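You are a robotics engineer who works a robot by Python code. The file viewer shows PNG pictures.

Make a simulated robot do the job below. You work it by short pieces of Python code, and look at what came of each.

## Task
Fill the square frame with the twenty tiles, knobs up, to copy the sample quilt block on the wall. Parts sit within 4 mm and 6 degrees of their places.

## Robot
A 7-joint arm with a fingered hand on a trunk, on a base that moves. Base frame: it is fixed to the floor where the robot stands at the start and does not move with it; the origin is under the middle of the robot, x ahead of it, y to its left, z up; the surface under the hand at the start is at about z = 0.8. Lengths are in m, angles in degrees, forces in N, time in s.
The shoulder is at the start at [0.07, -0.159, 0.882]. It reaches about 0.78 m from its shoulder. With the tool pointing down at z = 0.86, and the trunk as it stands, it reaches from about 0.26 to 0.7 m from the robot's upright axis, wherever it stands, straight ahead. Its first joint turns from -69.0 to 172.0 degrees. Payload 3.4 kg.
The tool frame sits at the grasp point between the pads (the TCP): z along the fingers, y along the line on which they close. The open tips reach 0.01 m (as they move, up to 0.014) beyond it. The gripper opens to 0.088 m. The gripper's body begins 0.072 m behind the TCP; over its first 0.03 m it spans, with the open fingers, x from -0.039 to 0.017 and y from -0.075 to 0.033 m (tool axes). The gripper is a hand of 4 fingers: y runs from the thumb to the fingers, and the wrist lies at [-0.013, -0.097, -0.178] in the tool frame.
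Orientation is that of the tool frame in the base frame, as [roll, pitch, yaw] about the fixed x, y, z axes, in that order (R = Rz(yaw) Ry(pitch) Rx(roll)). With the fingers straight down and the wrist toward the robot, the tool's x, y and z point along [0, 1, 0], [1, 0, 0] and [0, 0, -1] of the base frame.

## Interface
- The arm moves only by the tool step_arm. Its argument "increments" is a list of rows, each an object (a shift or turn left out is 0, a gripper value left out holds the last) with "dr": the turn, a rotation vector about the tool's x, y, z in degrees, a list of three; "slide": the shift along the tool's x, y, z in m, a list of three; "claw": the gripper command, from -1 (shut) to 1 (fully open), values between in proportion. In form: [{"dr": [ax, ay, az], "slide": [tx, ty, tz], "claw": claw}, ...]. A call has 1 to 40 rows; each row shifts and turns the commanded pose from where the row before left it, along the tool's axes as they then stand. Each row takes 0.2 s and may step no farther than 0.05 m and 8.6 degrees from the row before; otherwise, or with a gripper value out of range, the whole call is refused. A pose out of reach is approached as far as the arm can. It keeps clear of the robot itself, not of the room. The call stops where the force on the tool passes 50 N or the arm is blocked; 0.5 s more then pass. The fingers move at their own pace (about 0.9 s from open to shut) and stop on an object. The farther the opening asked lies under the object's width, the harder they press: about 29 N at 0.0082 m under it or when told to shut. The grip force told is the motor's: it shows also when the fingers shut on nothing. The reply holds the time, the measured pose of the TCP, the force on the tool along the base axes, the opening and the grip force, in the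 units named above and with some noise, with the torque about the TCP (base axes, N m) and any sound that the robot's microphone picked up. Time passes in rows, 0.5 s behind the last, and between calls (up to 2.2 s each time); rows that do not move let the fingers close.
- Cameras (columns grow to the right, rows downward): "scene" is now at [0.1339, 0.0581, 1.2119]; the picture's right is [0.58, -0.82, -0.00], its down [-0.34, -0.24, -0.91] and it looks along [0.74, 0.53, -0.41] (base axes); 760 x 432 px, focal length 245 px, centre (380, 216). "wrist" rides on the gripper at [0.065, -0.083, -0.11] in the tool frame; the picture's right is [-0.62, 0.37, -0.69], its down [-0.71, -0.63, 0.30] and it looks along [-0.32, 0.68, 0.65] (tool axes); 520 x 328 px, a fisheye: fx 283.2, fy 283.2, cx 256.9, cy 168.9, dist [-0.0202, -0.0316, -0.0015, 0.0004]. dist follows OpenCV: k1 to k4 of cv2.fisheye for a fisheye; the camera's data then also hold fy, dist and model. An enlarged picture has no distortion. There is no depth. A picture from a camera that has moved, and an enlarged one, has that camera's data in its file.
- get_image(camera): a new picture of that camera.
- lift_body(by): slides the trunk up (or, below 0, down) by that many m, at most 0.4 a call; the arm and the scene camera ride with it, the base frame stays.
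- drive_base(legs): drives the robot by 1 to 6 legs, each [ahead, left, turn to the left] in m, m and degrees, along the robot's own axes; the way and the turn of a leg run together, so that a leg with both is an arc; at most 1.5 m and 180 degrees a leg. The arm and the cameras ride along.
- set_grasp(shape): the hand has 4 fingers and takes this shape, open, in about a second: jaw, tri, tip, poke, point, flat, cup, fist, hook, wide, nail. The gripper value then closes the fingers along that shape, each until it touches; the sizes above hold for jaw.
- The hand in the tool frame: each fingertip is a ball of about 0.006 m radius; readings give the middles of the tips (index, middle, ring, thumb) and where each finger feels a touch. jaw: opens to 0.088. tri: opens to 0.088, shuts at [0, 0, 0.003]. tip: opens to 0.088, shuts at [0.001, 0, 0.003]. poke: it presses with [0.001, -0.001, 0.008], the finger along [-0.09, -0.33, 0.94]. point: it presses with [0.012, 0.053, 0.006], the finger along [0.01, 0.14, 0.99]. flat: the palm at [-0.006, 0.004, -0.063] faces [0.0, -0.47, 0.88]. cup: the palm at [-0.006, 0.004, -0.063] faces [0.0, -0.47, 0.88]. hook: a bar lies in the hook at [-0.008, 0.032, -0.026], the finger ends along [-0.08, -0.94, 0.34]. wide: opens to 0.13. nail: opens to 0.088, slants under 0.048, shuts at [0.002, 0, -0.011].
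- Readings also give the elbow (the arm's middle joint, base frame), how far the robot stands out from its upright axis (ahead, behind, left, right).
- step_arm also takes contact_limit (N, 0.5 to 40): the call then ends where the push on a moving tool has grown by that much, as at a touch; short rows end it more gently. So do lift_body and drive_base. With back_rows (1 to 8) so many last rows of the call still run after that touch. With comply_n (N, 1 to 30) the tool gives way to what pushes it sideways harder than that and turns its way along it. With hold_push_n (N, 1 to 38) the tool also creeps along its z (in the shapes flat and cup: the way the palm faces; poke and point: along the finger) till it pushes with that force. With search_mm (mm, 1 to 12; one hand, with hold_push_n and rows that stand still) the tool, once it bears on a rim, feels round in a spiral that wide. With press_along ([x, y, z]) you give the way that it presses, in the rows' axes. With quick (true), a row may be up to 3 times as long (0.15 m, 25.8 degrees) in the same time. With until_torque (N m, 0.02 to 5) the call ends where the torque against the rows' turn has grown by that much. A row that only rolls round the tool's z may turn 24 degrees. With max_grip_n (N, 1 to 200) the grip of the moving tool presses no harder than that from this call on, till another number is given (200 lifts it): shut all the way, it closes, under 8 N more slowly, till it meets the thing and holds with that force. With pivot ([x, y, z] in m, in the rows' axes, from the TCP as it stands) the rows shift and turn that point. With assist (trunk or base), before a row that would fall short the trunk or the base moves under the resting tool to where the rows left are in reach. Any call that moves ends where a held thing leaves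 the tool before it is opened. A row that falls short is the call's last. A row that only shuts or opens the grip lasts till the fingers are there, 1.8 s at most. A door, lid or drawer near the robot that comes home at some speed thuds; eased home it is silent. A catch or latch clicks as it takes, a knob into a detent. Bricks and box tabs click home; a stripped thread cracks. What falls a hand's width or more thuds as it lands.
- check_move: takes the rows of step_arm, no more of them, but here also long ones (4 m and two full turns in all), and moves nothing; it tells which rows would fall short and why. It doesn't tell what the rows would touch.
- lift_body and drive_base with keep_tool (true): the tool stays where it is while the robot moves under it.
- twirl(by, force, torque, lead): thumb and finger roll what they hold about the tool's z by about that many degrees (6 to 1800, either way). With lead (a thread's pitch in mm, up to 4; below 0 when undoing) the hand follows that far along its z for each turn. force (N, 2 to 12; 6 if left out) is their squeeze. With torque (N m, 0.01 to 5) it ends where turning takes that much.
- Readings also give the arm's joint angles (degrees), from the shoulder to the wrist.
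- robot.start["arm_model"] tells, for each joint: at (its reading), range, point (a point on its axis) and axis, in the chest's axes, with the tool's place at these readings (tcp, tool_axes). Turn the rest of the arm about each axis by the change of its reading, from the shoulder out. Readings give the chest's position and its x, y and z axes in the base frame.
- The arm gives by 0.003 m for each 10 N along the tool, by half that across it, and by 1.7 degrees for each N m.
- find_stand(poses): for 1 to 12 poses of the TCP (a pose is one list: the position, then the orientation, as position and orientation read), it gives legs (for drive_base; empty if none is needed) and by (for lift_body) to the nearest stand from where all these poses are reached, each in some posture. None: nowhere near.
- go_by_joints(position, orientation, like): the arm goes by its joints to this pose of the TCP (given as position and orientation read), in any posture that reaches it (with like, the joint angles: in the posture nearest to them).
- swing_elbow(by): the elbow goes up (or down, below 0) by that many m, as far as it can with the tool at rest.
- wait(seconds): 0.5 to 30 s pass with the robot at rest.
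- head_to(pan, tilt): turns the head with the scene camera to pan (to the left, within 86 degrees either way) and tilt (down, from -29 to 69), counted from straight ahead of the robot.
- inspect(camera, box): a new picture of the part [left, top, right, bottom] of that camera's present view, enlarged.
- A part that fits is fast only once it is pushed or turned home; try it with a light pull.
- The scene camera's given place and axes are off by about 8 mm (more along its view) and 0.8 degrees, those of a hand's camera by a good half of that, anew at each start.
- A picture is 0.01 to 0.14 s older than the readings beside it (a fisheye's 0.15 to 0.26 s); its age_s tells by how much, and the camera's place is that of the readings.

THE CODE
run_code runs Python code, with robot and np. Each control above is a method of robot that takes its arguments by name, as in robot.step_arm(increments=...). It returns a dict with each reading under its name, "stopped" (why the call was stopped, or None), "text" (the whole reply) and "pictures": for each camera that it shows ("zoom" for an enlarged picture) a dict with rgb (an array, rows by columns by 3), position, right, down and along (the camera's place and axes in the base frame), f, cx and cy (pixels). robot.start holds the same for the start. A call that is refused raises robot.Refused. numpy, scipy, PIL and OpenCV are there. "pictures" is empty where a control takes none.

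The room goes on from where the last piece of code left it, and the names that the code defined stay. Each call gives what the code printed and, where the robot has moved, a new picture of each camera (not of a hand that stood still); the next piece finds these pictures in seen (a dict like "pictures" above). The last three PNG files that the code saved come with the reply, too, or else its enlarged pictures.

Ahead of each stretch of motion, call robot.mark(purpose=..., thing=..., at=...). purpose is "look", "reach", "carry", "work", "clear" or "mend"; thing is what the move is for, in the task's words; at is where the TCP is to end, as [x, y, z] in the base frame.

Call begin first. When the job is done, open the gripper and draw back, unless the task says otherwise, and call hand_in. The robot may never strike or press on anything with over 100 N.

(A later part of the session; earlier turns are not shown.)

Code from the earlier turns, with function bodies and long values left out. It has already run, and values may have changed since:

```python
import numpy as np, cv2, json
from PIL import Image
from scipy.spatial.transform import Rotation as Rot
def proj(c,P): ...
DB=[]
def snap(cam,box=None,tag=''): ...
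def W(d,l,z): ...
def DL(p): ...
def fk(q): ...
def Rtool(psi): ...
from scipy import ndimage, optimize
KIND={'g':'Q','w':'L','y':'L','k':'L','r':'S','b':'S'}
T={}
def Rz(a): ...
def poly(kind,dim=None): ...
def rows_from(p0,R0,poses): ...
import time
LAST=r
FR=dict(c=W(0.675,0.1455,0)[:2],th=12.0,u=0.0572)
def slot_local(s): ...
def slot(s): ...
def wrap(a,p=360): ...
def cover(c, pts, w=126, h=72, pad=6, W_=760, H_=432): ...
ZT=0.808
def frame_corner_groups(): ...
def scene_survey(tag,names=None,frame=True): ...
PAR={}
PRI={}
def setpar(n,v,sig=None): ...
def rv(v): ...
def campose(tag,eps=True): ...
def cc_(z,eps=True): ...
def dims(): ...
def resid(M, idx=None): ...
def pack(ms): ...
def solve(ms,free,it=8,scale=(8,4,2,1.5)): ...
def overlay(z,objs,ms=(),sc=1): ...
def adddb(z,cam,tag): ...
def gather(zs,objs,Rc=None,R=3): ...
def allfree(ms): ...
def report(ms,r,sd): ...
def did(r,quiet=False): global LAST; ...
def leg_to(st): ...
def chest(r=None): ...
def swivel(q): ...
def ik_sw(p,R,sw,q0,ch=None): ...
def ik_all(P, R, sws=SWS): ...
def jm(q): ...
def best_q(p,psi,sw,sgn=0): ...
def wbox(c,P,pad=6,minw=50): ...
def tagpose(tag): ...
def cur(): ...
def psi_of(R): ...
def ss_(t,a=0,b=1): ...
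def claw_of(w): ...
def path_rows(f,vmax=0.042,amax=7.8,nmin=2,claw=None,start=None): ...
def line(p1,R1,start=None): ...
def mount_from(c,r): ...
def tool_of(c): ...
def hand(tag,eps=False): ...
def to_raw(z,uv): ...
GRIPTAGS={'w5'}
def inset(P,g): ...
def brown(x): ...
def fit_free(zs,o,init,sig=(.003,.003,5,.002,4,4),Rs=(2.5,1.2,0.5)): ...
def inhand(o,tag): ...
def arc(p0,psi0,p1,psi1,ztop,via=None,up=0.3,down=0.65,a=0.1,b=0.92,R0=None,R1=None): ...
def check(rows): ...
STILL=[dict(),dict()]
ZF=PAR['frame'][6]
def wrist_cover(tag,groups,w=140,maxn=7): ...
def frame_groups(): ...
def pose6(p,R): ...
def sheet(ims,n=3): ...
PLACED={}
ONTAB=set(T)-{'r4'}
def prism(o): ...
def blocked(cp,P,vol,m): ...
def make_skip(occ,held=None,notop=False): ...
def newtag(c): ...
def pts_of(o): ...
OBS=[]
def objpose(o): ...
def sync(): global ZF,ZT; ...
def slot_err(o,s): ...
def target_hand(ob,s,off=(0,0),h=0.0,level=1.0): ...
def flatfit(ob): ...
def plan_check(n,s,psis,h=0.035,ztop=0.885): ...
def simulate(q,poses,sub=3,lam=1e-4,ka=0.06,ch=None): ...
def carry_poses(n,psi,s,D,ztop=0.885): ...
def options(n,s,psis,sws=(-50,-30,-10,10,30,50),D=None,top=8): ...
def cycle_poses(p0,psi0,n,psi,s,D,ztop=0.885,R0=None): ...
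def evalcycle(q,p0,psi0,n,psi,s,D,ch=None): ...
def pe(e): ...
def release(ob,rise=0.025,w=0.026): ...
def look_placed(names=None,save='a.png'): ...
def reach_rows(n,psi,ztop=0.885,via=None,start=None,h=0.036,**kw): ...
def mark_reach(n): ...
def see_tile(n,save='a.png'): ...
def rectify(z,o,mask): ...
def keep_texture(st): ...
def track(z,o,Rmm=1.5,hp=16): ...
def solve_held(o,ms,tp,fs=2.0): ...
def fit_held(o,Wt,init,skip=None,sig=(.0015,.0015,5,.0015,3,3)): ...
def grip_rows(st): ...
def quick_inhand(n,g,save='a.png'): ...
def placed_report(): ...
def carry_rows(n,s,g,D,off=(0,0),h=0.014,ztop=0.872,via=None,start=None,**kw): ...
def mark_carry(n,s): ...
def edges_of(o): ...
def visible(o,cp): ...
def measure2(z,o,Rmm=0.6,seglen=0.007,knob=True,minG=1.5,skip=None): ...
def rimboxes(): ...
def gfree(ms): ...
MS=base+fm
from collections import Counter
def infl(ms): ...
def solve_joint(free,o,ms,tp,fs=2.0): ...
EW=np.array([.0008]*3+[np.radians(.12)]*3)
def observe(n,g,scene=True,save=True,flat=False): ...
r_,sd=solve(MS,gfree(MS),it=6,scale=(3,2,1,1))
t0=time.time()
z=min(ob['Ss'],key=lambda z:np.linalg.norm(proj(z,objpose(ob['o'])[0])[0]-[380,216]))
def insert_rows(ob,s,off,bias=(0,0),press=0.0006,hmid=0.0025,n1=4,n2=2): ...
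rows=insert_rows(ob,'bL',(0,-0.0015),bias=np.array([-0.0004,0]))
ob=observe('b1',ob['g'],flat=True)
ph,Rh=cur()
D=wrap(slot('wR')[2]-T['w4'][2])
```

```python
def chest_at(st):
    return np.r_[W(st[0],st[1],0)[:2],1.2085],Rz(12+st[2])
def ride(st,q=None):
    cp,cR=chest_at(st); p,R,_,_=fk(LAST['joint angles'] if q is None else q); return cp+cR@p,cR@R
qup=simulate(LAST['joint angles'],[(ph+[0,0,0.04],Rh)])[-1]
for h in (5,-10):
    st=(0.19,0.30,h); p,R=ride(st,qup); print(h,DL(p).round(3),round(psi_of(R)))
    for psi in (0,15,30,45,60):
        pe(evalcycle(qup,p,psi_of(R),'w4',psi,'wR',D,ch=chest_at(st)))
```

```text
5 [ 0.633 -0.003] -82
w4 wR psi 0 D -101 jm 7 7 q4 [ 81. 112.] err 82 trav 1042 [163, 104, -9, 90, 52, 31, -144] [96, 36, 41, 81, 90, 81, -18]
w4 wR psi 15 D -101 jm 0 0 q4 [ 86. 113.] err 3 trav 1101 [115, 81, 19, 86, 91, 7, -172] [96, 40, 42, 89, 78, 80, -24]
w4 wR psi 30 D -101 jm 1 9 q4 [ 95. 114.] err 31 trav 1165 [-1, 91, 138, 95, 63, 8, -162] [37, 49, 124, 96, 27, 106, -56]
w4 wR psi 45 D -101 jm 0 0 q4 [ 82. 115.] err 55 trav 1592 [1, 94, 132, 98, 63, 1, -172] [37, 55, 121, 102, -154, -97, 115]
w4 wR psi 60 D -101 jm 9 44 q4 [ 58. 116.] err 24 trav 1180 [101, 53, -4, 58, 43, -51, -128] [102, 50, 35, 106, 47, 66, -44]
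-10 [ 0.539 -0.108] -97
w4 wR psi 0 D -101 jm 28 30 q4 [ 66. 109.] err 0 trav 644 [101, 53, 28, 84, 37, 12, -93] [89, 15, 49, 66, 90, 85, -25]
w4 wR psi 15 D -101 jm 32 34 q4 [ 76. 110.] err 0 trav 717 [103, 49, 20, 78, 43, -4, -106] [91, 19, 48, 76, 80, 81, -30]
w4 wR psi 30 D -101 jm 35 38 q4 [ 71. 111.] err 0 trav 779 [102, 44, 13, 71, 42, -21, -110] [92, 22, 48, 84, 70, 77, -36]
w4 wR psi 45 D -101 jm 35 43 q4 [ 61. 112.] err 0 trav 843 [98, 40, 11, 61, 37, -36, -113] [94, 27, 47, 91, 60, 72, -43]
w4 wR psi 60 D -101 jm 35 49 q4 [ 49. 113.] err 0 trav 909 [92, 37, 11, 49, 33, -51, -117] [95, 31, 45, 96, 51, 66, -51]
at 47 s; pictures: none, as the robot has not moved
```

```python
def set_placed(ob,s):
    n=ob['n']; setpar('o:'+n+'@1',PAR['o:'+ob['o']][:3],[.002,.002,4]); PLACED[n]=s
def look_placed(save='a.png',scene=True,wrist=True,Rs=(2.0,0.6)):
    pl=[k+'@1' for k in PLACED]; skip=make_skip(pl); Wf=[]; Ss=[]; fm=[]
    if wrist:
        tw=newtag('w'); cw=snap('wrist',None,tw); tagpose(tw); PRI['e:'+tw]=(np.zeros(6),EW)
        Wf=wrist_cover(tw,frame_groups()+[pts_of(k)[:len(pts_of(k))//2] for k in pl],maxn=9)
        for R,fs in ((3,20),(1,5),(0.6,2)):
            fm=infl(sum([measure2(z,'frame',R,seglen=0.01,skip=skip) for z in Wf],[]))
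            if fm: solve_joint(['e:'+tw],None,fm,[],fs)
        if len(fm)<15: Wf=[]
    sf=[]
    if scene:
        ts=newtag('s'); cs=snap('scene',None,ts); c=cc_(cs); Ss=[snap('scene',b,ts) for b in cover(c,frame_corner_groups()+[pts_of(k) for k in pl])]
        for R,fs in ((2.5,8),(1,2)):
            sf=infl(sum([measure2(z,'frame',R,seglen=0.012,skip=skip) for z in Ss],[]))
            if len(sf)>15: solve_joint(['e:'+ts],None,sf,[],fs)
        if len(sf)<=15: Ss=[]
    for k in pl: PRI['o:'+k]=(PAR['o:'+k].copy(),np.array([.001,.001,2.0]))
    pm=[]
    for R in Rs:
        pm=infl([m for z in Wf for k in pl for m in measure2(z,k,R,skip=skip)]+[m for z in Ss for k in pl for m in measure2(z,k,max(R,0.8),skip=skip,knob=False)])
        if pm: solve(pm,['o:'+k for k in pl],scale=(R*8,R*4,2,1.5),it=8)
    placed_report(); print('   pts',len(fm),len(sf),{PLACED[k]:sum(m['o']==k+'@1' for m in pm) for k in PLACED})
    if save and Ss:
        z=min(Ss,key=lambda z:np.linalg.norm(proj(z,np.r_[FR['c'],ZF])[0]-[380,216])); Image.fromarray(overlay(z,['frame']+pl,sf+pm,2)).save(save)
    return dict(Wf=Wf,Ss=Ss,fm=fm,sf=sf,pm=pm)
set_placed(ob,'bL')
r=did(robot.step_arm(increments=release(ob,rise=0.04)+[dict()]))
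lp=look_placed(save=None)
```

```text
t 48.9 p [0.6599, 0.3599, 0.8747] o [179.1, -2.9, 34.2] F [0.0, -0.2, -0.6] w 0.0233 gf 0.0 q [111.3, 54.4, 31.0, 108.1, 67.2, 79.6, -22.5] elb [0.5591, 0.2188, 1.2492] stop None
    {"joints allow a turn about the tool's z of": [230.0, -290.0]}
rR[-2.3, -0.4, 3.7] bL[-0.9, -0.0, 0.2]
   pts 45 60 {'rR': 12, 'bL': 45}
at 49 s; pictures: scene, wrist, 235_zoom.png, 237_zoom.png, 238_zoom.png
```

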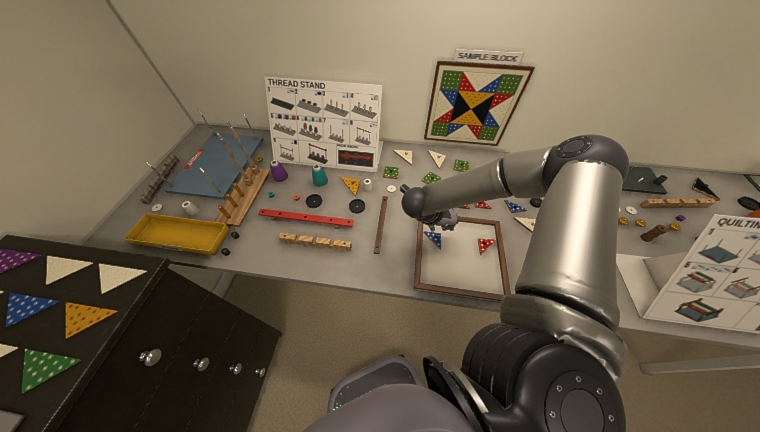

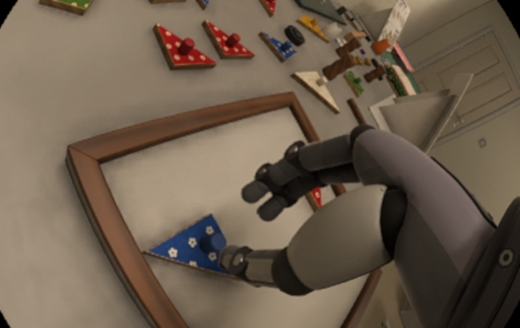

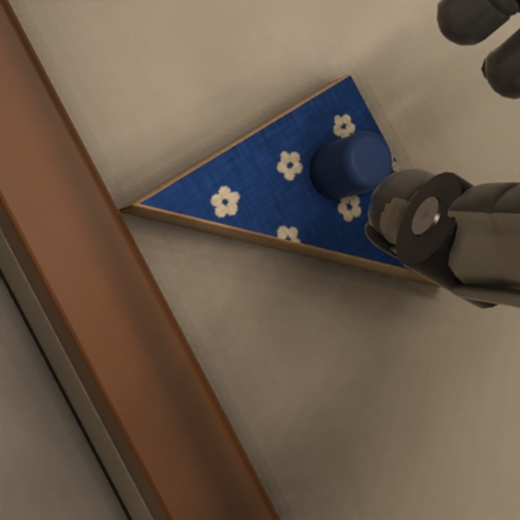

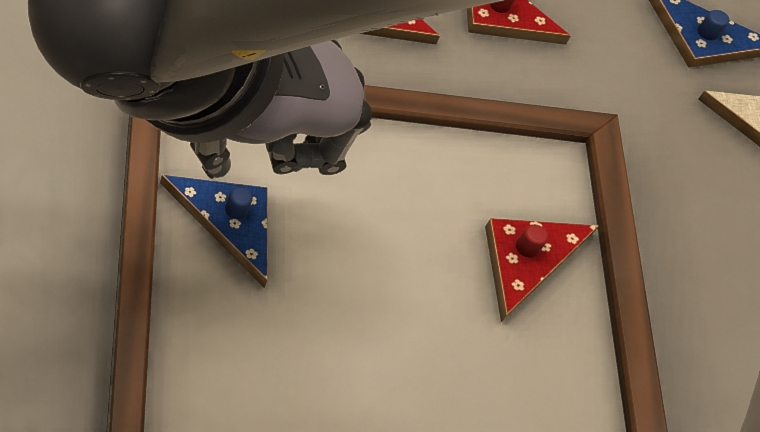

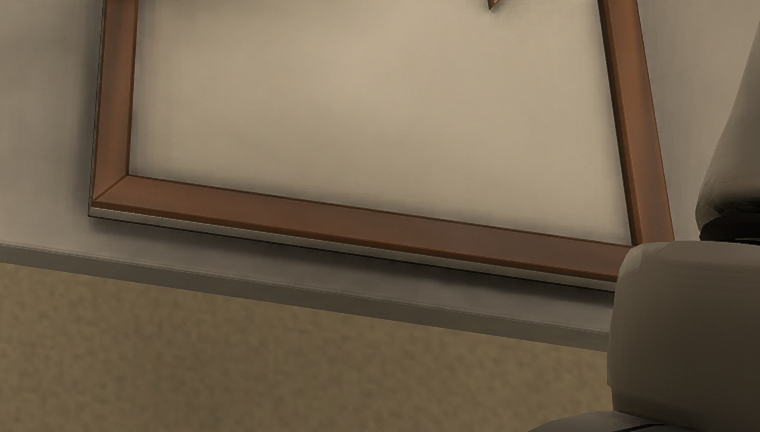

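```python
mark_reach('w4')
r=did(robot.drive_base(legs=[leg_to((0.19,0.30,-10))])); print(r['robot x, y, heading'],DL(np.array(r['robot x, y, heading'])),DL(np.array(r['position'])))
r=did(robot.head_to(pan=-8,tilt=55))
rows,poses=reach_rows('w4',35,ztop=0.876,a=0.0,up=0.1); c_=check(rows); print(len(rows),c_,simulate(LAST['joint angles'],poses)[-1].round(0))
if c_.startswith('every'):
    r=did(robot.step_arm(increments=rows+STILL)); st=see_tile('w4')
```

```text
t 51.2 p [0.5508, 0.0034, 0.8747] o [179.1, -2.9, -6.4] F [0.0, -0.2, -0.1] w 0.0233 gf 0.1 q [111.3, 54.3, 31.0, 108.1, 67.2, 79.6, -22.5] elb [0.3799, -0.0367, 1.2507] stop None
[0.125, 0.3304, 1.8] [0.19096247 0.29719101] [ 0.5394706  -0.11119206]
t 52.4 p [0.5507, 0.0034, 0.8747] o [179.1, -2.9, -6.3] F [-0.2, 0.0, 0.7] w 0.0233 gf 0.1 q [111.3, 54.3, 31.0, 108.1, 67.2, 79.6, -22.5] elb [0.3799, -0.0367, 1.2507] stop None
28 every row is in reach [ 106.   47.   15.   73.   25.  -23. -100.]
t 58.5 p [0.6718, 0.0198, 0.8455] o [-179.8, 0.1, 124.6] F [0.5, -0.4, -0.4] w 0.0233 gf 0.1 q [107.0, 47.5, 15.4, 73.7, 23.1, -21.7, -98.6] elb [0.4004, -0.0185, 1.2389] stop None
    {'mean force': [-0.16, -0.27, 0.15], "joints allow a turn about the tool's z of": [170.0, -50.0]}
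see w4 25 res 0.017 shift [ 0.4 -0.1  0.  -0.4] sd [0.14 0.05 0.11 0.21] in hand [-1.3 -0.3 36.2]
at 59 s; pictures: scene, wrist, a.png
```

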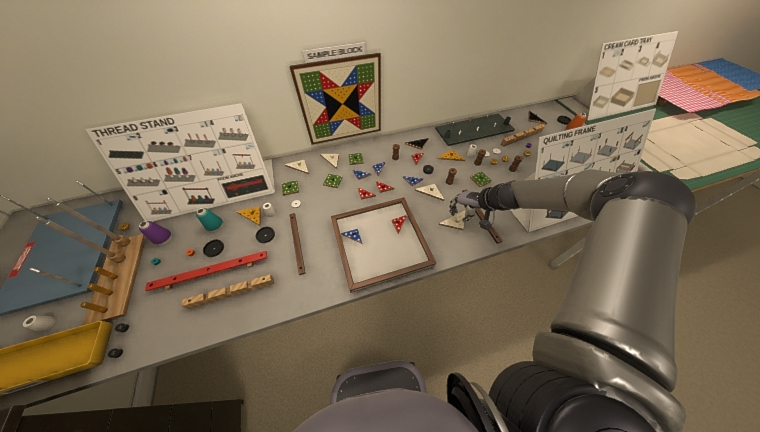

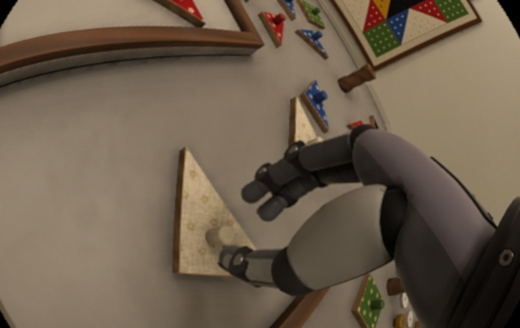

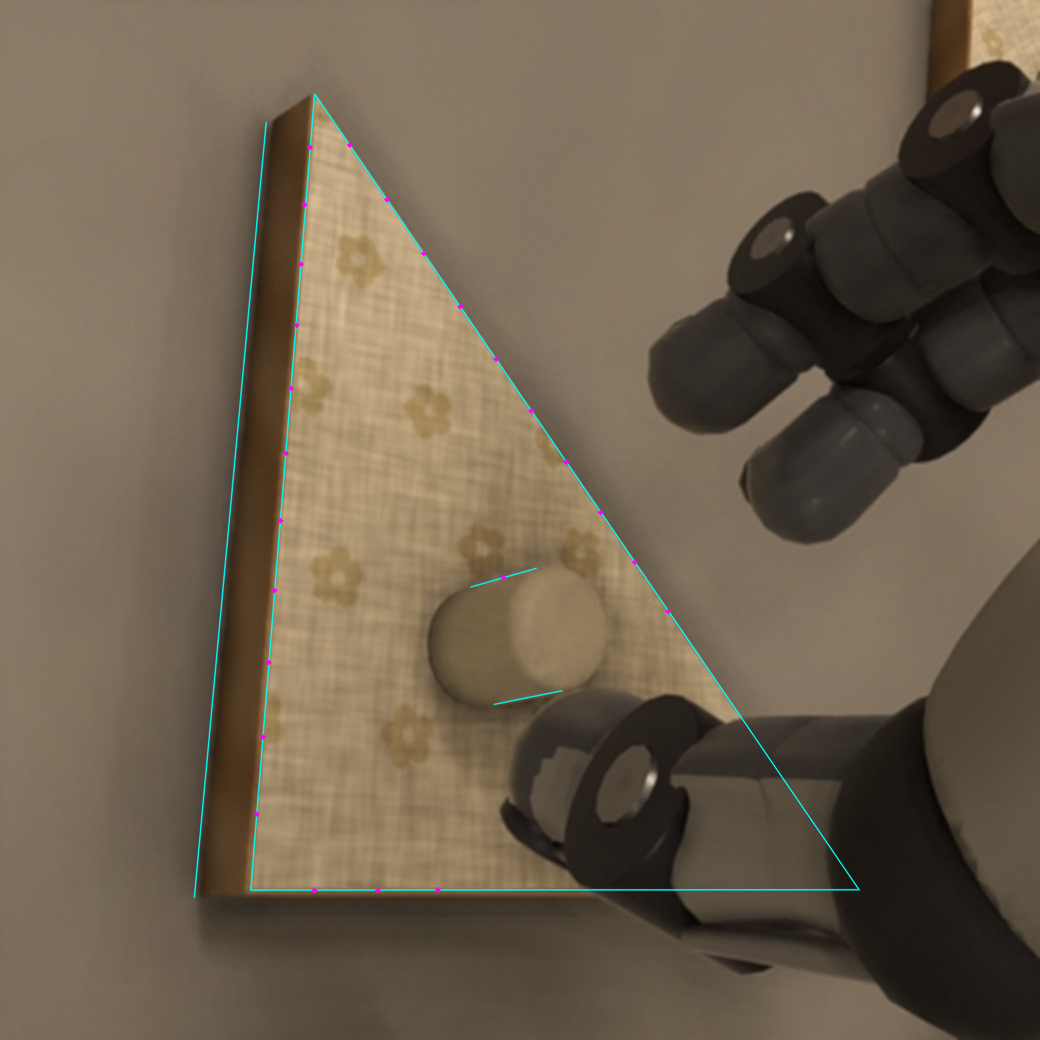

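```python
def ss2(t,a=0,b=1,r=0.25):
    t=np.clip((t-a)/(b-a),0,1); v=1/(1-r)
    return v*t*t/(2*r) if t<r else 1-v*(1-t)**2/(2*r) if t>1-r else v*(t-r/2)
def arc(p0,psi0,p1,psi1,ztop,via=None,up=0.3,down=0.65,a=0.1,b=0.92,R0=None,R1=None):
    p0=np.array(p0,float); p1=np.array(p1,float)
    t0=np.zeros(3) if R0 is None else Rot.from_matrix(Rtool(psi0).T@R0).as_rotvec(); t1=np.zeros(3) if R1 is None else Rot.from_matrix(Rtool(psi1).T@R1).as_rotvec()
    def f(t):
        s=ss2(t,a,b)
        xy=p0[:2]+(p1[:2]-p0[:2])*s if via is None else (1-s)**2*p0[:2]+2*s*(1-s)*np.array(via[:2])+s*s*p1[:2]
        z=p0[2]+(ztop-p0[2])*ss_(t,0,up)+(p1[2]-ztop)*ss_(t,down,1)
        return np.r_[xy,z],Rtool(psi0+(psi1-psi0)*s)@rv(t0+(t1-t0)*s)
    return f
def fpoly(kind,xy,th):  # in frame coordinates
    return poly(kind,dict(Q=0.056,L=0.0558,S=0.0391))@Rz(th)[:2,:2].T+xy
def to_fr(v): return Rz(-FR['th'])[:2,:2]@(v[:2]-FR['c']),v[2]-FR['th']
def sep(A,B):
    best=-9
    for P,Q in ((A,B),(B,A)):
        for i in range(len(P)):
            e=P[(i+1)%len(P)]-P[i]; n=np.array([e[1],-e[0]])/np.linalg.norm(e); best=max(best,((Q-P[i])@n).min())
    return best
def clearance(s,off,yaw=0,detail=False):
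    c,th=slot_local(s); A=fpoly(KIND[s[0]],c*FR['u']+off,th+yaw); d={'wall':PAR['frame'][3]-np.abs(A).max()}
    for k,sk in PLACED.items(): d[sk]=sep(A,fpoly(KIND[k[0]],*to_fr(PAR['o:'+k+'@1'])))
    return {k:round(v*1e3,1) for k,v in d.items() if v<0.004} if detail else min(d.values())
def entry(s,want=0.002,rmax=0.008):
    g=np.arange(-rmax,rmax+1e-6,0.0005); best=max(((min(clearance(s,np.array([a,b])),want)-0.04*np.hypot(a,b),a,b) for a in g for b in g))
    off=np.array(best[1:]); print('entry',s,(off*1e3).round(1),clearance(s,off,detail=True),'home',clearance(s,np.zeros(2),detail=True)); return off
def grip_and_check(st,force=4):
    keep_texture(st); rows,g0=grip_rows(st); r=did(robot.step_arm(increments=rows,max_grip_n=force)); ONTAB.discard(st['n'])
    return quick_inhand(st['n'],g0,save='b.png')
S7=scene_survey('s7',names=[n for n in ONTAB if n!='w4']); sk=make_skip([k+'@1' for k in PLACED])
new=infl([m for m in gather(S7,[n+'@0' for n in ONTAB if n!='w4'],Rc=5)]+sum([measure2(z,'frame',1.5,seglen=0.012,skip=sk) for z in S7],[]))
r_,sd=solve(new,['e:s7'],scale=(6,3,1,1)); print(len(new),np.median(abs(r_))*1e3,PAR['e:s7'][:3]*1e3,np.degrees(PAR['e:s7'][3:]))
r_,sd=solve(new,['o:k2@0']); sync(); MS+=new
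g=grip_and_check(st); off=entry('wR')
```

```text
684 0.08782759426863469 [-0.20707724  0.06549208 -0.26282987] [-0.00590714 -0.02251949  0.00594144]
t 61.0 p [0.671, 0.0184, 0.821] o [179.7, -0.4, 125.1] F [0.4, 0.0, 0.4] w 0.0055 gf 2.7 q [100.0, 47.8, 20.2, 69.3, 23.9, -22.8, -101.2] elb [0.4022, -0.0159, 1.2156] stop None
    {'mean force': [-0.05, 0.33, -0.02], 'touch': [[0.0039, 0.003, 0.0029], [-0.0057, 0.0062, 0.003], None, [-0.0003, -0.0036, 0.0013]], "joints allow a turn about the tool's z of": [160.0, -40.0]}
in hand [-1.6  0.6 10.3] turn vs expected [1.3 0.1 1.5] pts 16 59 res 0.21 sd [0.09 0.01 0.06 0.11 0.09 0.1 ]
entry wR [-8.  1.] {'wall': np.float64(1.9), 'rR': np.float64(1.5)} home {'wall': np.float64(0.9), 'rR': np.float64(-3.4)}
at 61 s; pictures: scene, wrist, b.png
```

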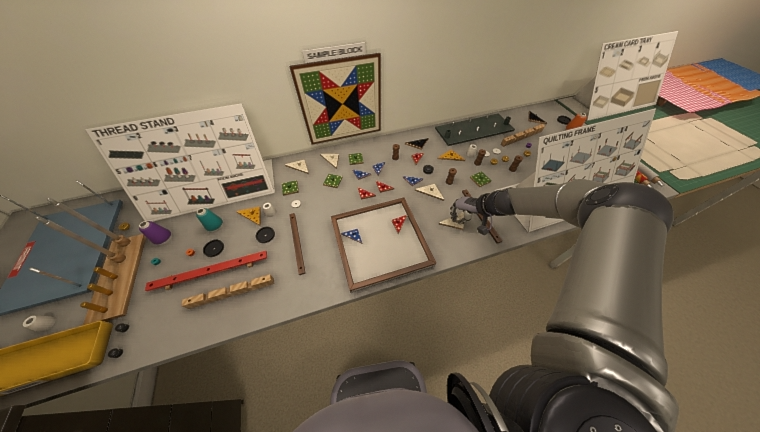

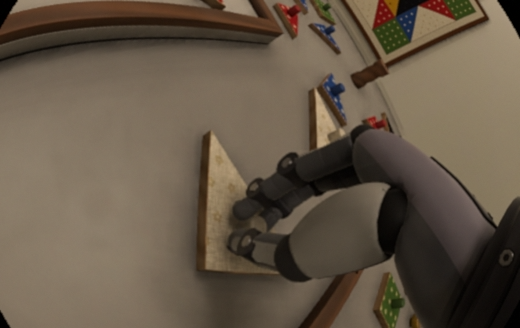

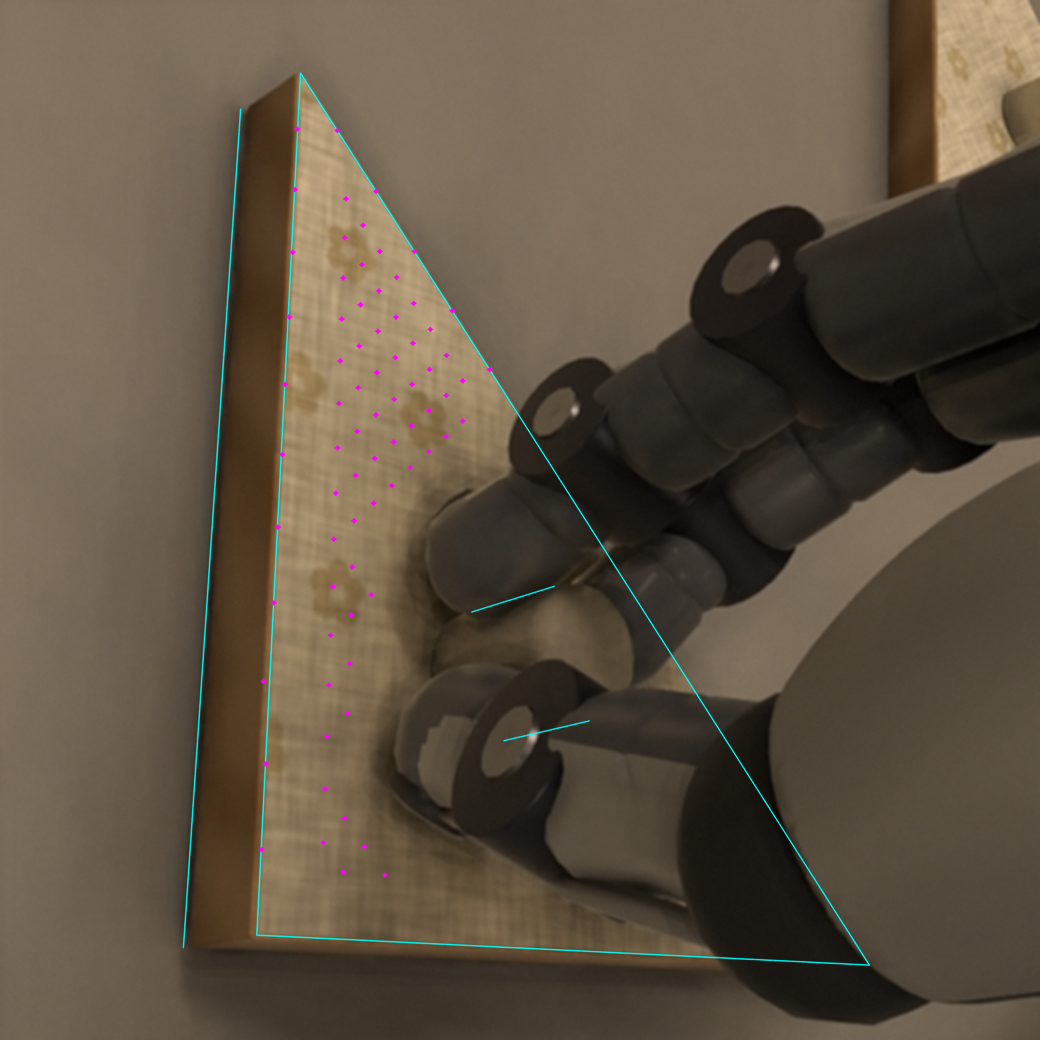

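```python
OBST=[('spool1',W(1.014,-0.033,0)[:2],0.017,0.865),('spool2',W(0.828,-0.179,0)[:2],0.017,0.865),('spool3',W(0.886,-0.334,0)[:2],0.017,0.865),('cone1',W(0.89,0.464,0)[:2],0.02,0.845),('cone2',W(0.944,-0.334,0)[:2],0.02,0.845),('disc',W(0.912,-0.129,0)[:2],0.022,0.82)]
def pdist(P,c):
    d=[]; inside=True
    for i in range(len(P)):
        a,b=P[i],P[(i+1)%len(P)]; t=np.clip((c-a)@(b-a)/((b-a)@(b-a)),0,1); d.append(np.linalg.norm(a+t*(b-a)-c)); inside&=np.cross(b-a,c-a)>=0
    return 0 if inside else min(d)
def sweep(poses,n=None,g=None,start=None):
    # least gap (m) of the held tile and of the fingers to knobs, rim and loose things
    obs=list(OBST)+[(k,PAR['o:'+k+'@1'][:2],0.006,ZF+0.014) for k in PLACED]+[(k,T[k][:2],0.006,ZT+0.015) for k in ONTAB if k!=n]
    P=[start or cur()]+list(poses); best=(9,)
    for i in range(len(P)-1):
        w=Rot.from_matrix(P[i+1][1]@P[i][1].T).as_rotvec()
        for t in (0.33,0.66,1):
            p=P[i][0]+(P[i+1][0]-P[i][0])*t; R=rv(w*t)@P[i][1]; shapes=[]
            if g is not None:
                V=poly(KIND[n[0]]); V=np.c_[V,np.zeros(len(V))-0.0095]@(R@g[1]).T+p+R@g[0]; shapes.append(('tile',V[:,:2],V[:,2].min()))
                if i<len(P)-4 and max(np.abs(to_fr(np.r_[v[:2],0])[0]).max() for v in V)>0.116 and min(np.abs(to_fr(np.r_[v[:2],0])[0]).max() for v in V)<0.135: best=min(best,(V[:,2].min()-0.8245,i,'tile','rim'))
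            for nm,bx,zz in (('tips',(0.015,-0.015,0.027,-0.027),0.009),('fingers',(0.018,-0.018,0.045,-0.04),-0.012),('ring',(0.02,-0.039,0.05,-0.05),-0.035),('palm',(0.095,-0.04,0.04,-0.12),-0.075)):
                B=np.array([[bx[0],bx[2],zz],[bx[0],bx[3],zz],[bx[1],bx[3],zz],[bx[1],bx[2],zz]])@R.T+p; shapes.append((nm,B[:,:2],B[:,2].min()))
            for nm,V,zb in shapes:
                if np.cross(V[1]-V[0],V[2]-V[1])<0: V=V[::-1]
                for k,c,rad,zt in obs:
                    if np.linalg.norm(c-p[:2])<0.17 and zb-zt<best[0]: best=min(best,(max(pdist(V,c)-rad,zb-zt),i,nm,k))
    return (round(best[0]*1e3,1),)+best[1:]
def carry(n,s,g,D,off,go=True,minclear=4,**kw):
    rows,poses=carry_rows(n,s,g,D,off=off,**kw); c_=check(rows); sw=sweep(poses,n,g); Q=simulate(LAST['joint angles'],poses)
    print(len(rows),'rows;',c_[:200],'; gap',sw,'; sim',Q[-1].round(0),'jm',round(jm(Q).min()))
    if not(go and c_.startswith('every') and sw[0]>=minclear): print('NOT MOVED'); return None
    mark_carry(n,s); r=did(robot.step_arm(increments=rows+STILL))
    ob=observe(n,g); print('slot error',slot_err(ob['o'],s)); placed_report(); return ob
off=np.array([-0.009,0.0015]); ob=carry('w4','wR',g,-101,off,up=0.25)
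```

```text
21 rows; every row is in reach ; gap (np.float64(12.2), 17, 'tile', 'rim') ; sim [ 98.  22.  43.  90.  71.  74. -36.] jm 41
t 65.9 p [0.6427, 0.1915, 0.8474] o [179.7, -0.1, 24.7] F [0.3, 0.2, -0.3] w 0.0045 gf 3.6 q [96.2, 23.0, 44.7, 89.9, 68.5, 75.0, -36.3] elb [0.4655, 0.0944, 1.2182] stop None
    {'mean force': [0.08, 0.06, -0.27], 'touch': [[0.0026, 0.0033, 0.0035], [-0.0052, 0.0061, 0.0028], None, [-0.0031, -0.0037, 0.0034]], "joints allow a turn about the tool's z of": [240.0, -250.0]}
obs w4@w34 frame 33 50 res 0.17 e [-0.1  0.  -0.2] | tile 32 53 11 res 0.25 scene shift [-0.1 -0.  -0.  -0.  -0.   0. ] sd [0.25 0.19 0.1  0.37 0.16 0.13]
   in hand [-2.2  0.8 10.7] turned [ 0.8 -1.3  1.1]
slot error [-8.67  0.41 -1.28 11.3   1.25  1.6 ]
rR[-1.3, 0.0, 3.8] bL[-1.3, 0.4, 0.5]
at 66 s; pictures: scene, wrist, a.png
```

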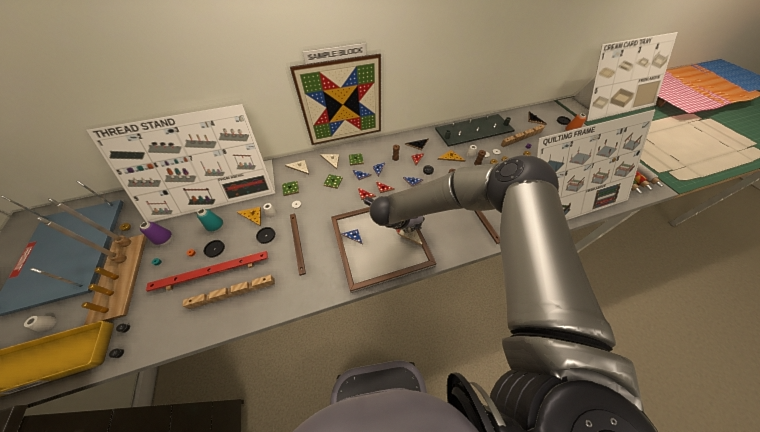

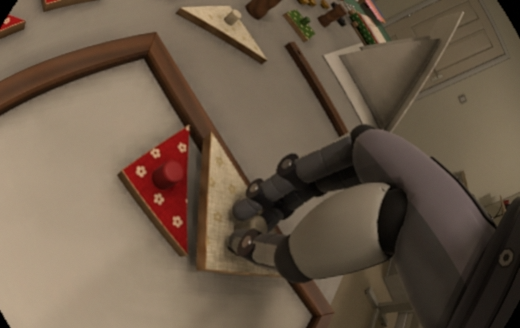

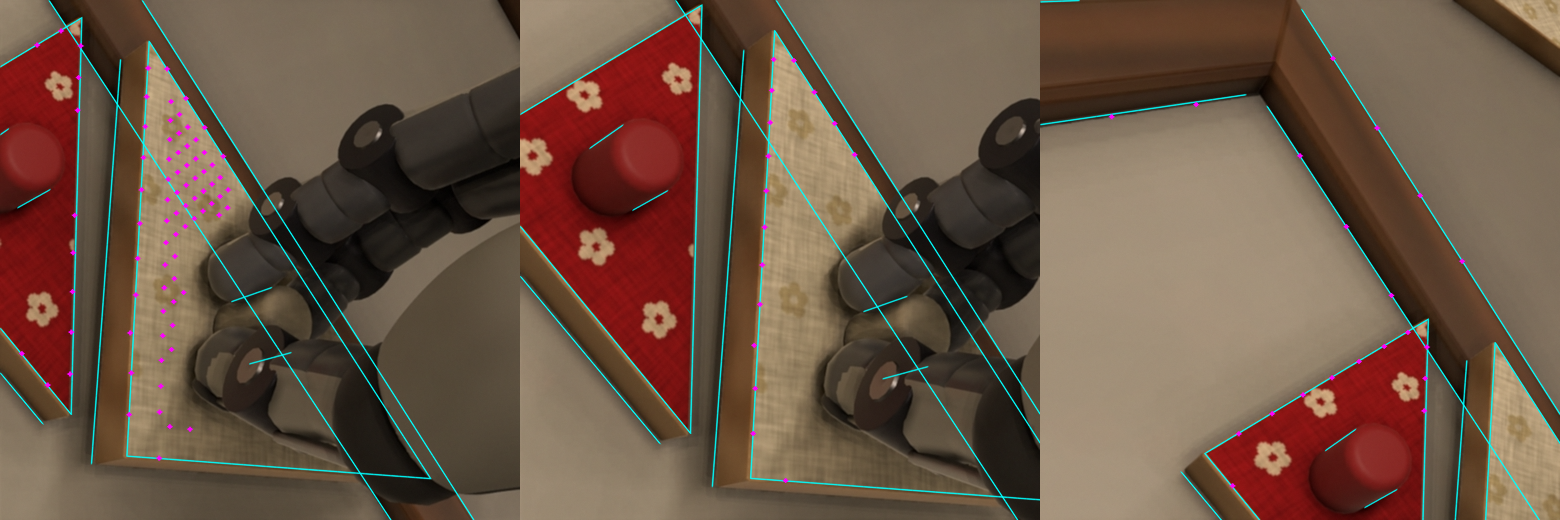

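```python
setpar('insf',[0.0003],0.0005)
_e3=edges_of
def edges_of(o):
    E=_e3(o)
    if o!='frame' and not o.endswith('@0'):
        p,R=objpose(o); P=inset(poly(KIND[o[0]],dims()),PAR['insf'][0]*(0.3 if o[0]=='w' else 1)); V=np.c_[P,np.zeros(len(P))]@R.T+p; n=len(V)
        for i in range(n): E['t%d'%i]=(V[i],V[(i+1)%n],0)
    return E
sk=make_skip(['r4@1','b1@1'])
views=[('w19',['r4@1'],None)]+[(t,['r4@1']+(['b1@1'] if o_['n']=='w4' else []),o_['o']) for o_ in OBS if o_['n']!='r4' and o_['tw'] not in('w22','w24') for t in (o_['tw'],o_['ts'])]+[(lp['Wf'][0]['tag'],['r4@1','b1@1'],None),(lp['Ss'][0]['tag'],['r4@1','b1@1'],None),('s7',['r4@1','b1@1'],None)]
base=[m for m in MS if not(m['o']=='frame' and m['tag'] in [v[0] for v in views])]
for it in range(2):
    new=[]
    for t,pl,held in views:
        sk=make_skip(pl+([held] if held else []),held)
        for z in DB:
            if z['tag']==t and (z['f']>400 or (z['cam']=='wrist' and z.get('model')!='fisheye')):
                new+=measure2(z,'frame',0.8,seglen=0.012,skip=sk)+[m for k in pl for m in measure2(z,k,1.2,skip=sk,knob=False)]
    infl(new)
    for k in ('r4@1','b1@1'): PRI['o:'+k]=(PAR['o:'+k].copy(),np.array([.005,.005,5]))
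    r_,sd=solve(base+new,gfree(base+new)+['ttop','insf'],it=6,scale=(4,2,1,1))
report(base+new,r_,sd); sync(); print('ttop',PAR['ttop']*1e3,sd['ttop']*1e3,'insf',PAR['insf']*1e3,'ins',PAR['ins']*1e3,'cham',PAR['cham']*1e3); placed_report()
rn=r_[len(base):]
for t,pl,held in views: print(t,[(o[:2]+e,len(i),float(np.round(np.median(rn[i])*1e3,2))) for o,e in sorted({(m['o'],m['e']) for m in new}) for i in [[j for j,m in enumerate(new) if m['e']==e and m['tag']==t and m['o']==o]] if i])
```

```text
n 5047 med mm 0.067
cam:scene [-0.83  0.24  3.41] [0.16 0.42 0.78] +- [0.45 1.04 1.25] [0.03 0.04 0.05]
cam:wrist [-2.17 -1.52  5.9 ] [ 0.11 -0.24  0.4 ] +- [1.11 0.65 1.08] [0.06 0.07 0.06]
dim [56.05 55.85 39.09  8.53  5.92 14.  ] +- [0.07 0.07 0.06 0.03 0.03 0.01]
ztab [800.57] +- [1.61]
frame [6.333100e+02 2.794200e+02 1.117333e+04 1.144300e+02 1.306600e+02
 8.224200e+02 8.145200e+02 6.300000e-01 8.110000e+02] +- [ 0.35  0.32 58.62  0.08  0.12  1.6   1.59  0.33  1.  ]
   s1 551 0.12 [0.15 0.11 0.03] [ 0.01 -0.01 -0.  ]
   s12 65 0.01 [ 0.01  0.01 -0.02] [0. 0. 0.]
   s14 64 0.02 [-0.    0.01  0.01] [-0.  0.  0.]
   s16 64 0.01 [ 0.01 -0.   -0.  ] [-0.  0.  0.]
   s18 65 0.01 [-0.01 -0.01  0.01] [-0.  0. -0.]
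   s2 759 0.07 [0.05 0.06 0.02] [-0.   -0.01 -0.01]
   s23 58 0.02 [0.02 0.   0.  ] [-0. -0.  0.]
   s27 71 0.02 [ 0.02  0.   -0.  ] [-0.01 -0.    0.01]
   s29 71 0.03 [ 0.02  0.01 -0.01] [-0.01  0.    0.01]
   s3 772 0.08 [ 0.26 -0.08  0.05] [-0.01 -0.01 -0.01]
   s31 94 0.02 [-0.01  0.02  0.01] [-0.01  0.    0.01]
   s35 80 0.03 [ 0.01  0.02 -0.02] [0.01 0.   0.  ]
   s4 299 0.07 [-0.13 -0.05  0.09] [ 0.   -0.   -0.01]
   s5 109 0.06 [-0.04  0.01 -0.01] [ 0.01 -0.01 -0.01]
   s7 748 0.08 [-0.08  0.04 -0.11] [ 0.01 -0.01  0.  ]
   w0 495 0.11 [-0.48 -0.48  0.97] [-0.12 -0.09 -0.07]
   w1 51 0.1 [ 1.2  -1.48  2.22] [-0.17  0.   -0.01]
   w11 72 0.04 [-0.59  0.35  0.16] [ 0.03 -0.11 -0.04]
   w13 47 0.03 [-0.28 -0.38  0.08] [-0.03 -0.01  0.15]
   w15 39 0.03 [-0.59  0.26  0.81] [ 0.04 -0.03 -0.07]
   w17 39 0.04 [-0.79  0.07  0.55] [ 0.04 -0.04  0.  ]
   w19 95 0.05 [-0.39 -0.63  0.37] [ 0.17  0.02 -0.13]
   w2 37 0.01 [-0.72 -0.39 -0.16] [ 0.02  0.04 -0.  ]
   w22 36 0.1 [0.78 0.73 0.64] [-0.05  0.04 -0.05]
   w26 42 0.2 [0.45 0.66 0.59] [-0.06  0.02  0.03]
   w28 38 0.21 [ 0.15 -1.26  0.26] [-0.04  0.02 -0.08]
   w30 63 0.19 [-0.42 -0.54 -3.42] [ 0.26 -0.1   0.09]
   w34 100 0.04 [-0.23  0.5   1.12] [0.09 0.04 0.08]
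   w3b 23 0.01 [-0.14  0.64 -0.61] [0.02 0.04 0.02]
ttop [8.93880731] [0.18997968] insf [0.19970549] ins [0.34034825 0.2        1.13209654] cham [1.75415182 2.2562998 ]
rR[-1.7, -0.4, 3.8] bL[-1.0, 0.2, 0.2]
w19 [('frib0', 7, -0.08), ('frib1', 15, 0.05), ('frib2', 7, -0.0), ('frib3', 2, 0.25), ('frot0', 7, -0.03), ('frot1', 16, -0.02), ('frot2', 7, -0.07), ('frot3', 7, 0.09), ('r4f0', 12, 0.01), ('r4f1', 15, 0.0)]
w26 [('frib0', 11, -0.31), ('frib2', 5, -0.04), ('frib3', 2, -0.01), ('fril1', 8, -0.04), ('frot0', 13, 0.21), ('frot3', 3, -0.01)]
s27 [('frib0', 6, 0.03), ('frib3', 11, 0.02), ('fril1', 11, -0.0), ('fril2', 11, 0.01), ('frot0', 7, 0.01), ('frot3', 13, -0.05), ('r4t0', 7, -0.04), ('r4t2', 5, -0.02)]
w28 [('frib0', 12, -0.22), ('frib2', 5, 0.01), ('frib3', 2, -0.0), ('fril1', 8, 0.04), ('frot0', 9, 0.28), ('frot3', 2, -0.02)]
s29 [('frib0', 7, 0.04), ('frib3', 11, 0.01), ('fril1', 10, 0.01), ('fril2', 11, 0.01), ('frot0', 8, 0.01), ('frot3', 12, -0.06), ('r4t0', 7, -0.04), ('r4t2', 5, -0.03)]
w34 [('frib0', 7, -0.17), ('frib3', 5, 0.16), ('frot0', 7, -0.02), ('frot3', 12, 0.12), ('r4f0', 15, -0.0), ('r4f1', 29, -0.02), ('r4f2', 25, 0.0)]
s35 [('b1t0', 5, 0.04), ('b1t1', 15, 0.24), ('b1t2', 8, -0.0), ('frib0', 5, 0.02), ('frib3', 4, 0.01), ('fril1', 13, -0.02), ('fril2', 11, 0.01), ('frot0', 7, -0.0), ('frot3', 10, -0.03), ('r4t0', 2, -0.1)]
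w30 [('b1f0', 12, -0.01), ('b1f1', 10, -0.01), ('b1f2', 1, 0.15), ('frib0', 12, -0.3), ('frib2', 5, 0.13), ('frib3', 1, -0.0), ('fril1', 8, 0.33), ('frot0', 12, 0.28), ('frot3', 2, -0.0)]
s31 [('b1t0', 5, 0.03), ('b1t1', 10, -0.13), ('b1t2', 7, 0.03), ('frib0', 6, 0.02), ('frib3', 11, 0.01), ('fril1', 11, 0.0), ('fril2', 11, 0.01), ('frot0', 7, 0.01), ('frot3', 14, -0.06), ('r4t0', 7, -0.03), ('r4t2', 5, -0.04)]
s7 [('b1t0', 10, 0.07), ('b1t1', 20, 0.28), ('b1t2', 12, 0.02), ('frib0', 24, 0.06), ('frib3', 10, 0.04), ('fril1', 20, -0.01), ('fril2', 20, -0.02), ('frot0', 27, 0.05), ('frot1', 6, -0.15), ('frot3', 13, -0.04), ('r4t0', 14, -0.13), ('r4t2', 9, -0.06)]
at 66 s; pictures: none, as the robot has not moved
```

```python
def infl(ms):
    cnt=Counter((m['tag'],m['o'],m['e']) for m in ms)
    for m in ms:
        m.setdefault('sig0',m['sig']); sb=(0.0004 if m['e'][:2]=='ib' and m['tag'][0]=='w' else 0.00013) if m['o']=='frame' else 0.00004 if m['e'][0]=='f' else 0.00017
        m['sig']=np.sqrt(m['sig0']**2+cnt[(m['tag'],m['o'],m['e'])]*sb**2*0.6)
    return ms
MS=infl(base+new); r_,sd=solve(MS,gfree(MS)+['ttop','insf'],it=6,scale=(3,2,1,1)); sync(); print(PAR['frame']*1e3,PAR['ttop'],PAR['cam:wrist'][:3]*1e3,PAR['e:w30'][:3]*1e3); placed_report()
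for m in MS:
    if m['o'].endswith('@1'): m['o']=m['o'][:-1]+'old'
for k in ('r4','b1'): setpar('o:'+k+'@old',PAR['o:'+k+'@1'],[.005,.005,5])
ob=observe('w4',ob['g']); print(slot_err(ob['o'],'wR')); placed_report()
off=np.array([-0.008,0.0012]); print(clearance('wR',off,detail=True))
rows=insert_rows(ob,'wR',off,bias=np.array([0.0,0.0]),hmid=0.0015,n2=4)
r=did(robot.step_arm(increments=rows+STILL))
ob=observe('w4',ob['g'],flat=True); print(slot_err(ob['o'],'wR')); placed_report()
```

```text
[6.33405109e+02 2.79357164e+02 1.11719811e+04 1.14438951e+02
 1.30603213e+02 8.22246771e+02 8.14329204e+02 5.87326682e-01
 8.11000000e+02] [0.00914125] [-2.18034525 -1.32822569  6.164556  ] [-0.21146414 -0.63583783 -3.33564089]
rR[-1.8, -0.3, 3.8] bL[-1.2, 0.2, 0.2]
obs w4@w36 frame 33 50 res 0.09 e [0.3 0.6 0.5] | tile 31 53 11 res 0.26 scene shift [-0.3  0.3 -0.1  0.3 -0.   0.1] sd [0.26 0.19 0.1  0.37 0.15 0.13]
   in hand [-2.7  1.2 11.9] turned [ 0.1  0.1 -0. ]
[-8.82  0.37 -1.25 11.68  1.4   1.55]
rR[-1.4, -0.2, 3.7] bL[-1.1, 0.3, 0.5]
{'wall': np.float64(2.1), 'rR': np.float64(2.2)}
t 67.9 p [0.652, 0.1926, 0.835] o [177.9, -0.5, 25.9] F [0.9, -0.5, 0.3] w 0.0043 gf 3.4 q [94.1, 20.7, 43.8, 86.5, 66.8, 74.2, -36.1] elb [0.4685, 0.1041, 1.2084] stop None
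    {'mean force': [0.07, -0.13, 0.12], 'touch': [[0.0033, 0.0044, 0.0033], [-0.0058, 0.0065, 0.0032], None, [-0.0022, -0.005, 0.0032]], "joints allow a turn about the tool's z of": [100.0, -220.0]}
obs w4@w38 frame 36 52 res 0.13 e [ 0.4  0.6 -0.4] | tile 30 54 12 res 0.31 scene shift [ 0.1  0.3 -0.1 -0.   0.1 -0. ] sd [0.2  0.16 0.1  0.22 0.13 0.12]
   in hand [-2.8  1.2 11.9] turned [-0.2 -0.3 -0.7]
[-1.12 -0.47  0.54  0.4  -0.36  0.57]
rR[-1.0, 0.5, 2.4] bL[-1.0, 0.3, 0.7]
at 68 s; pictures: scene, wrist, a.png
```

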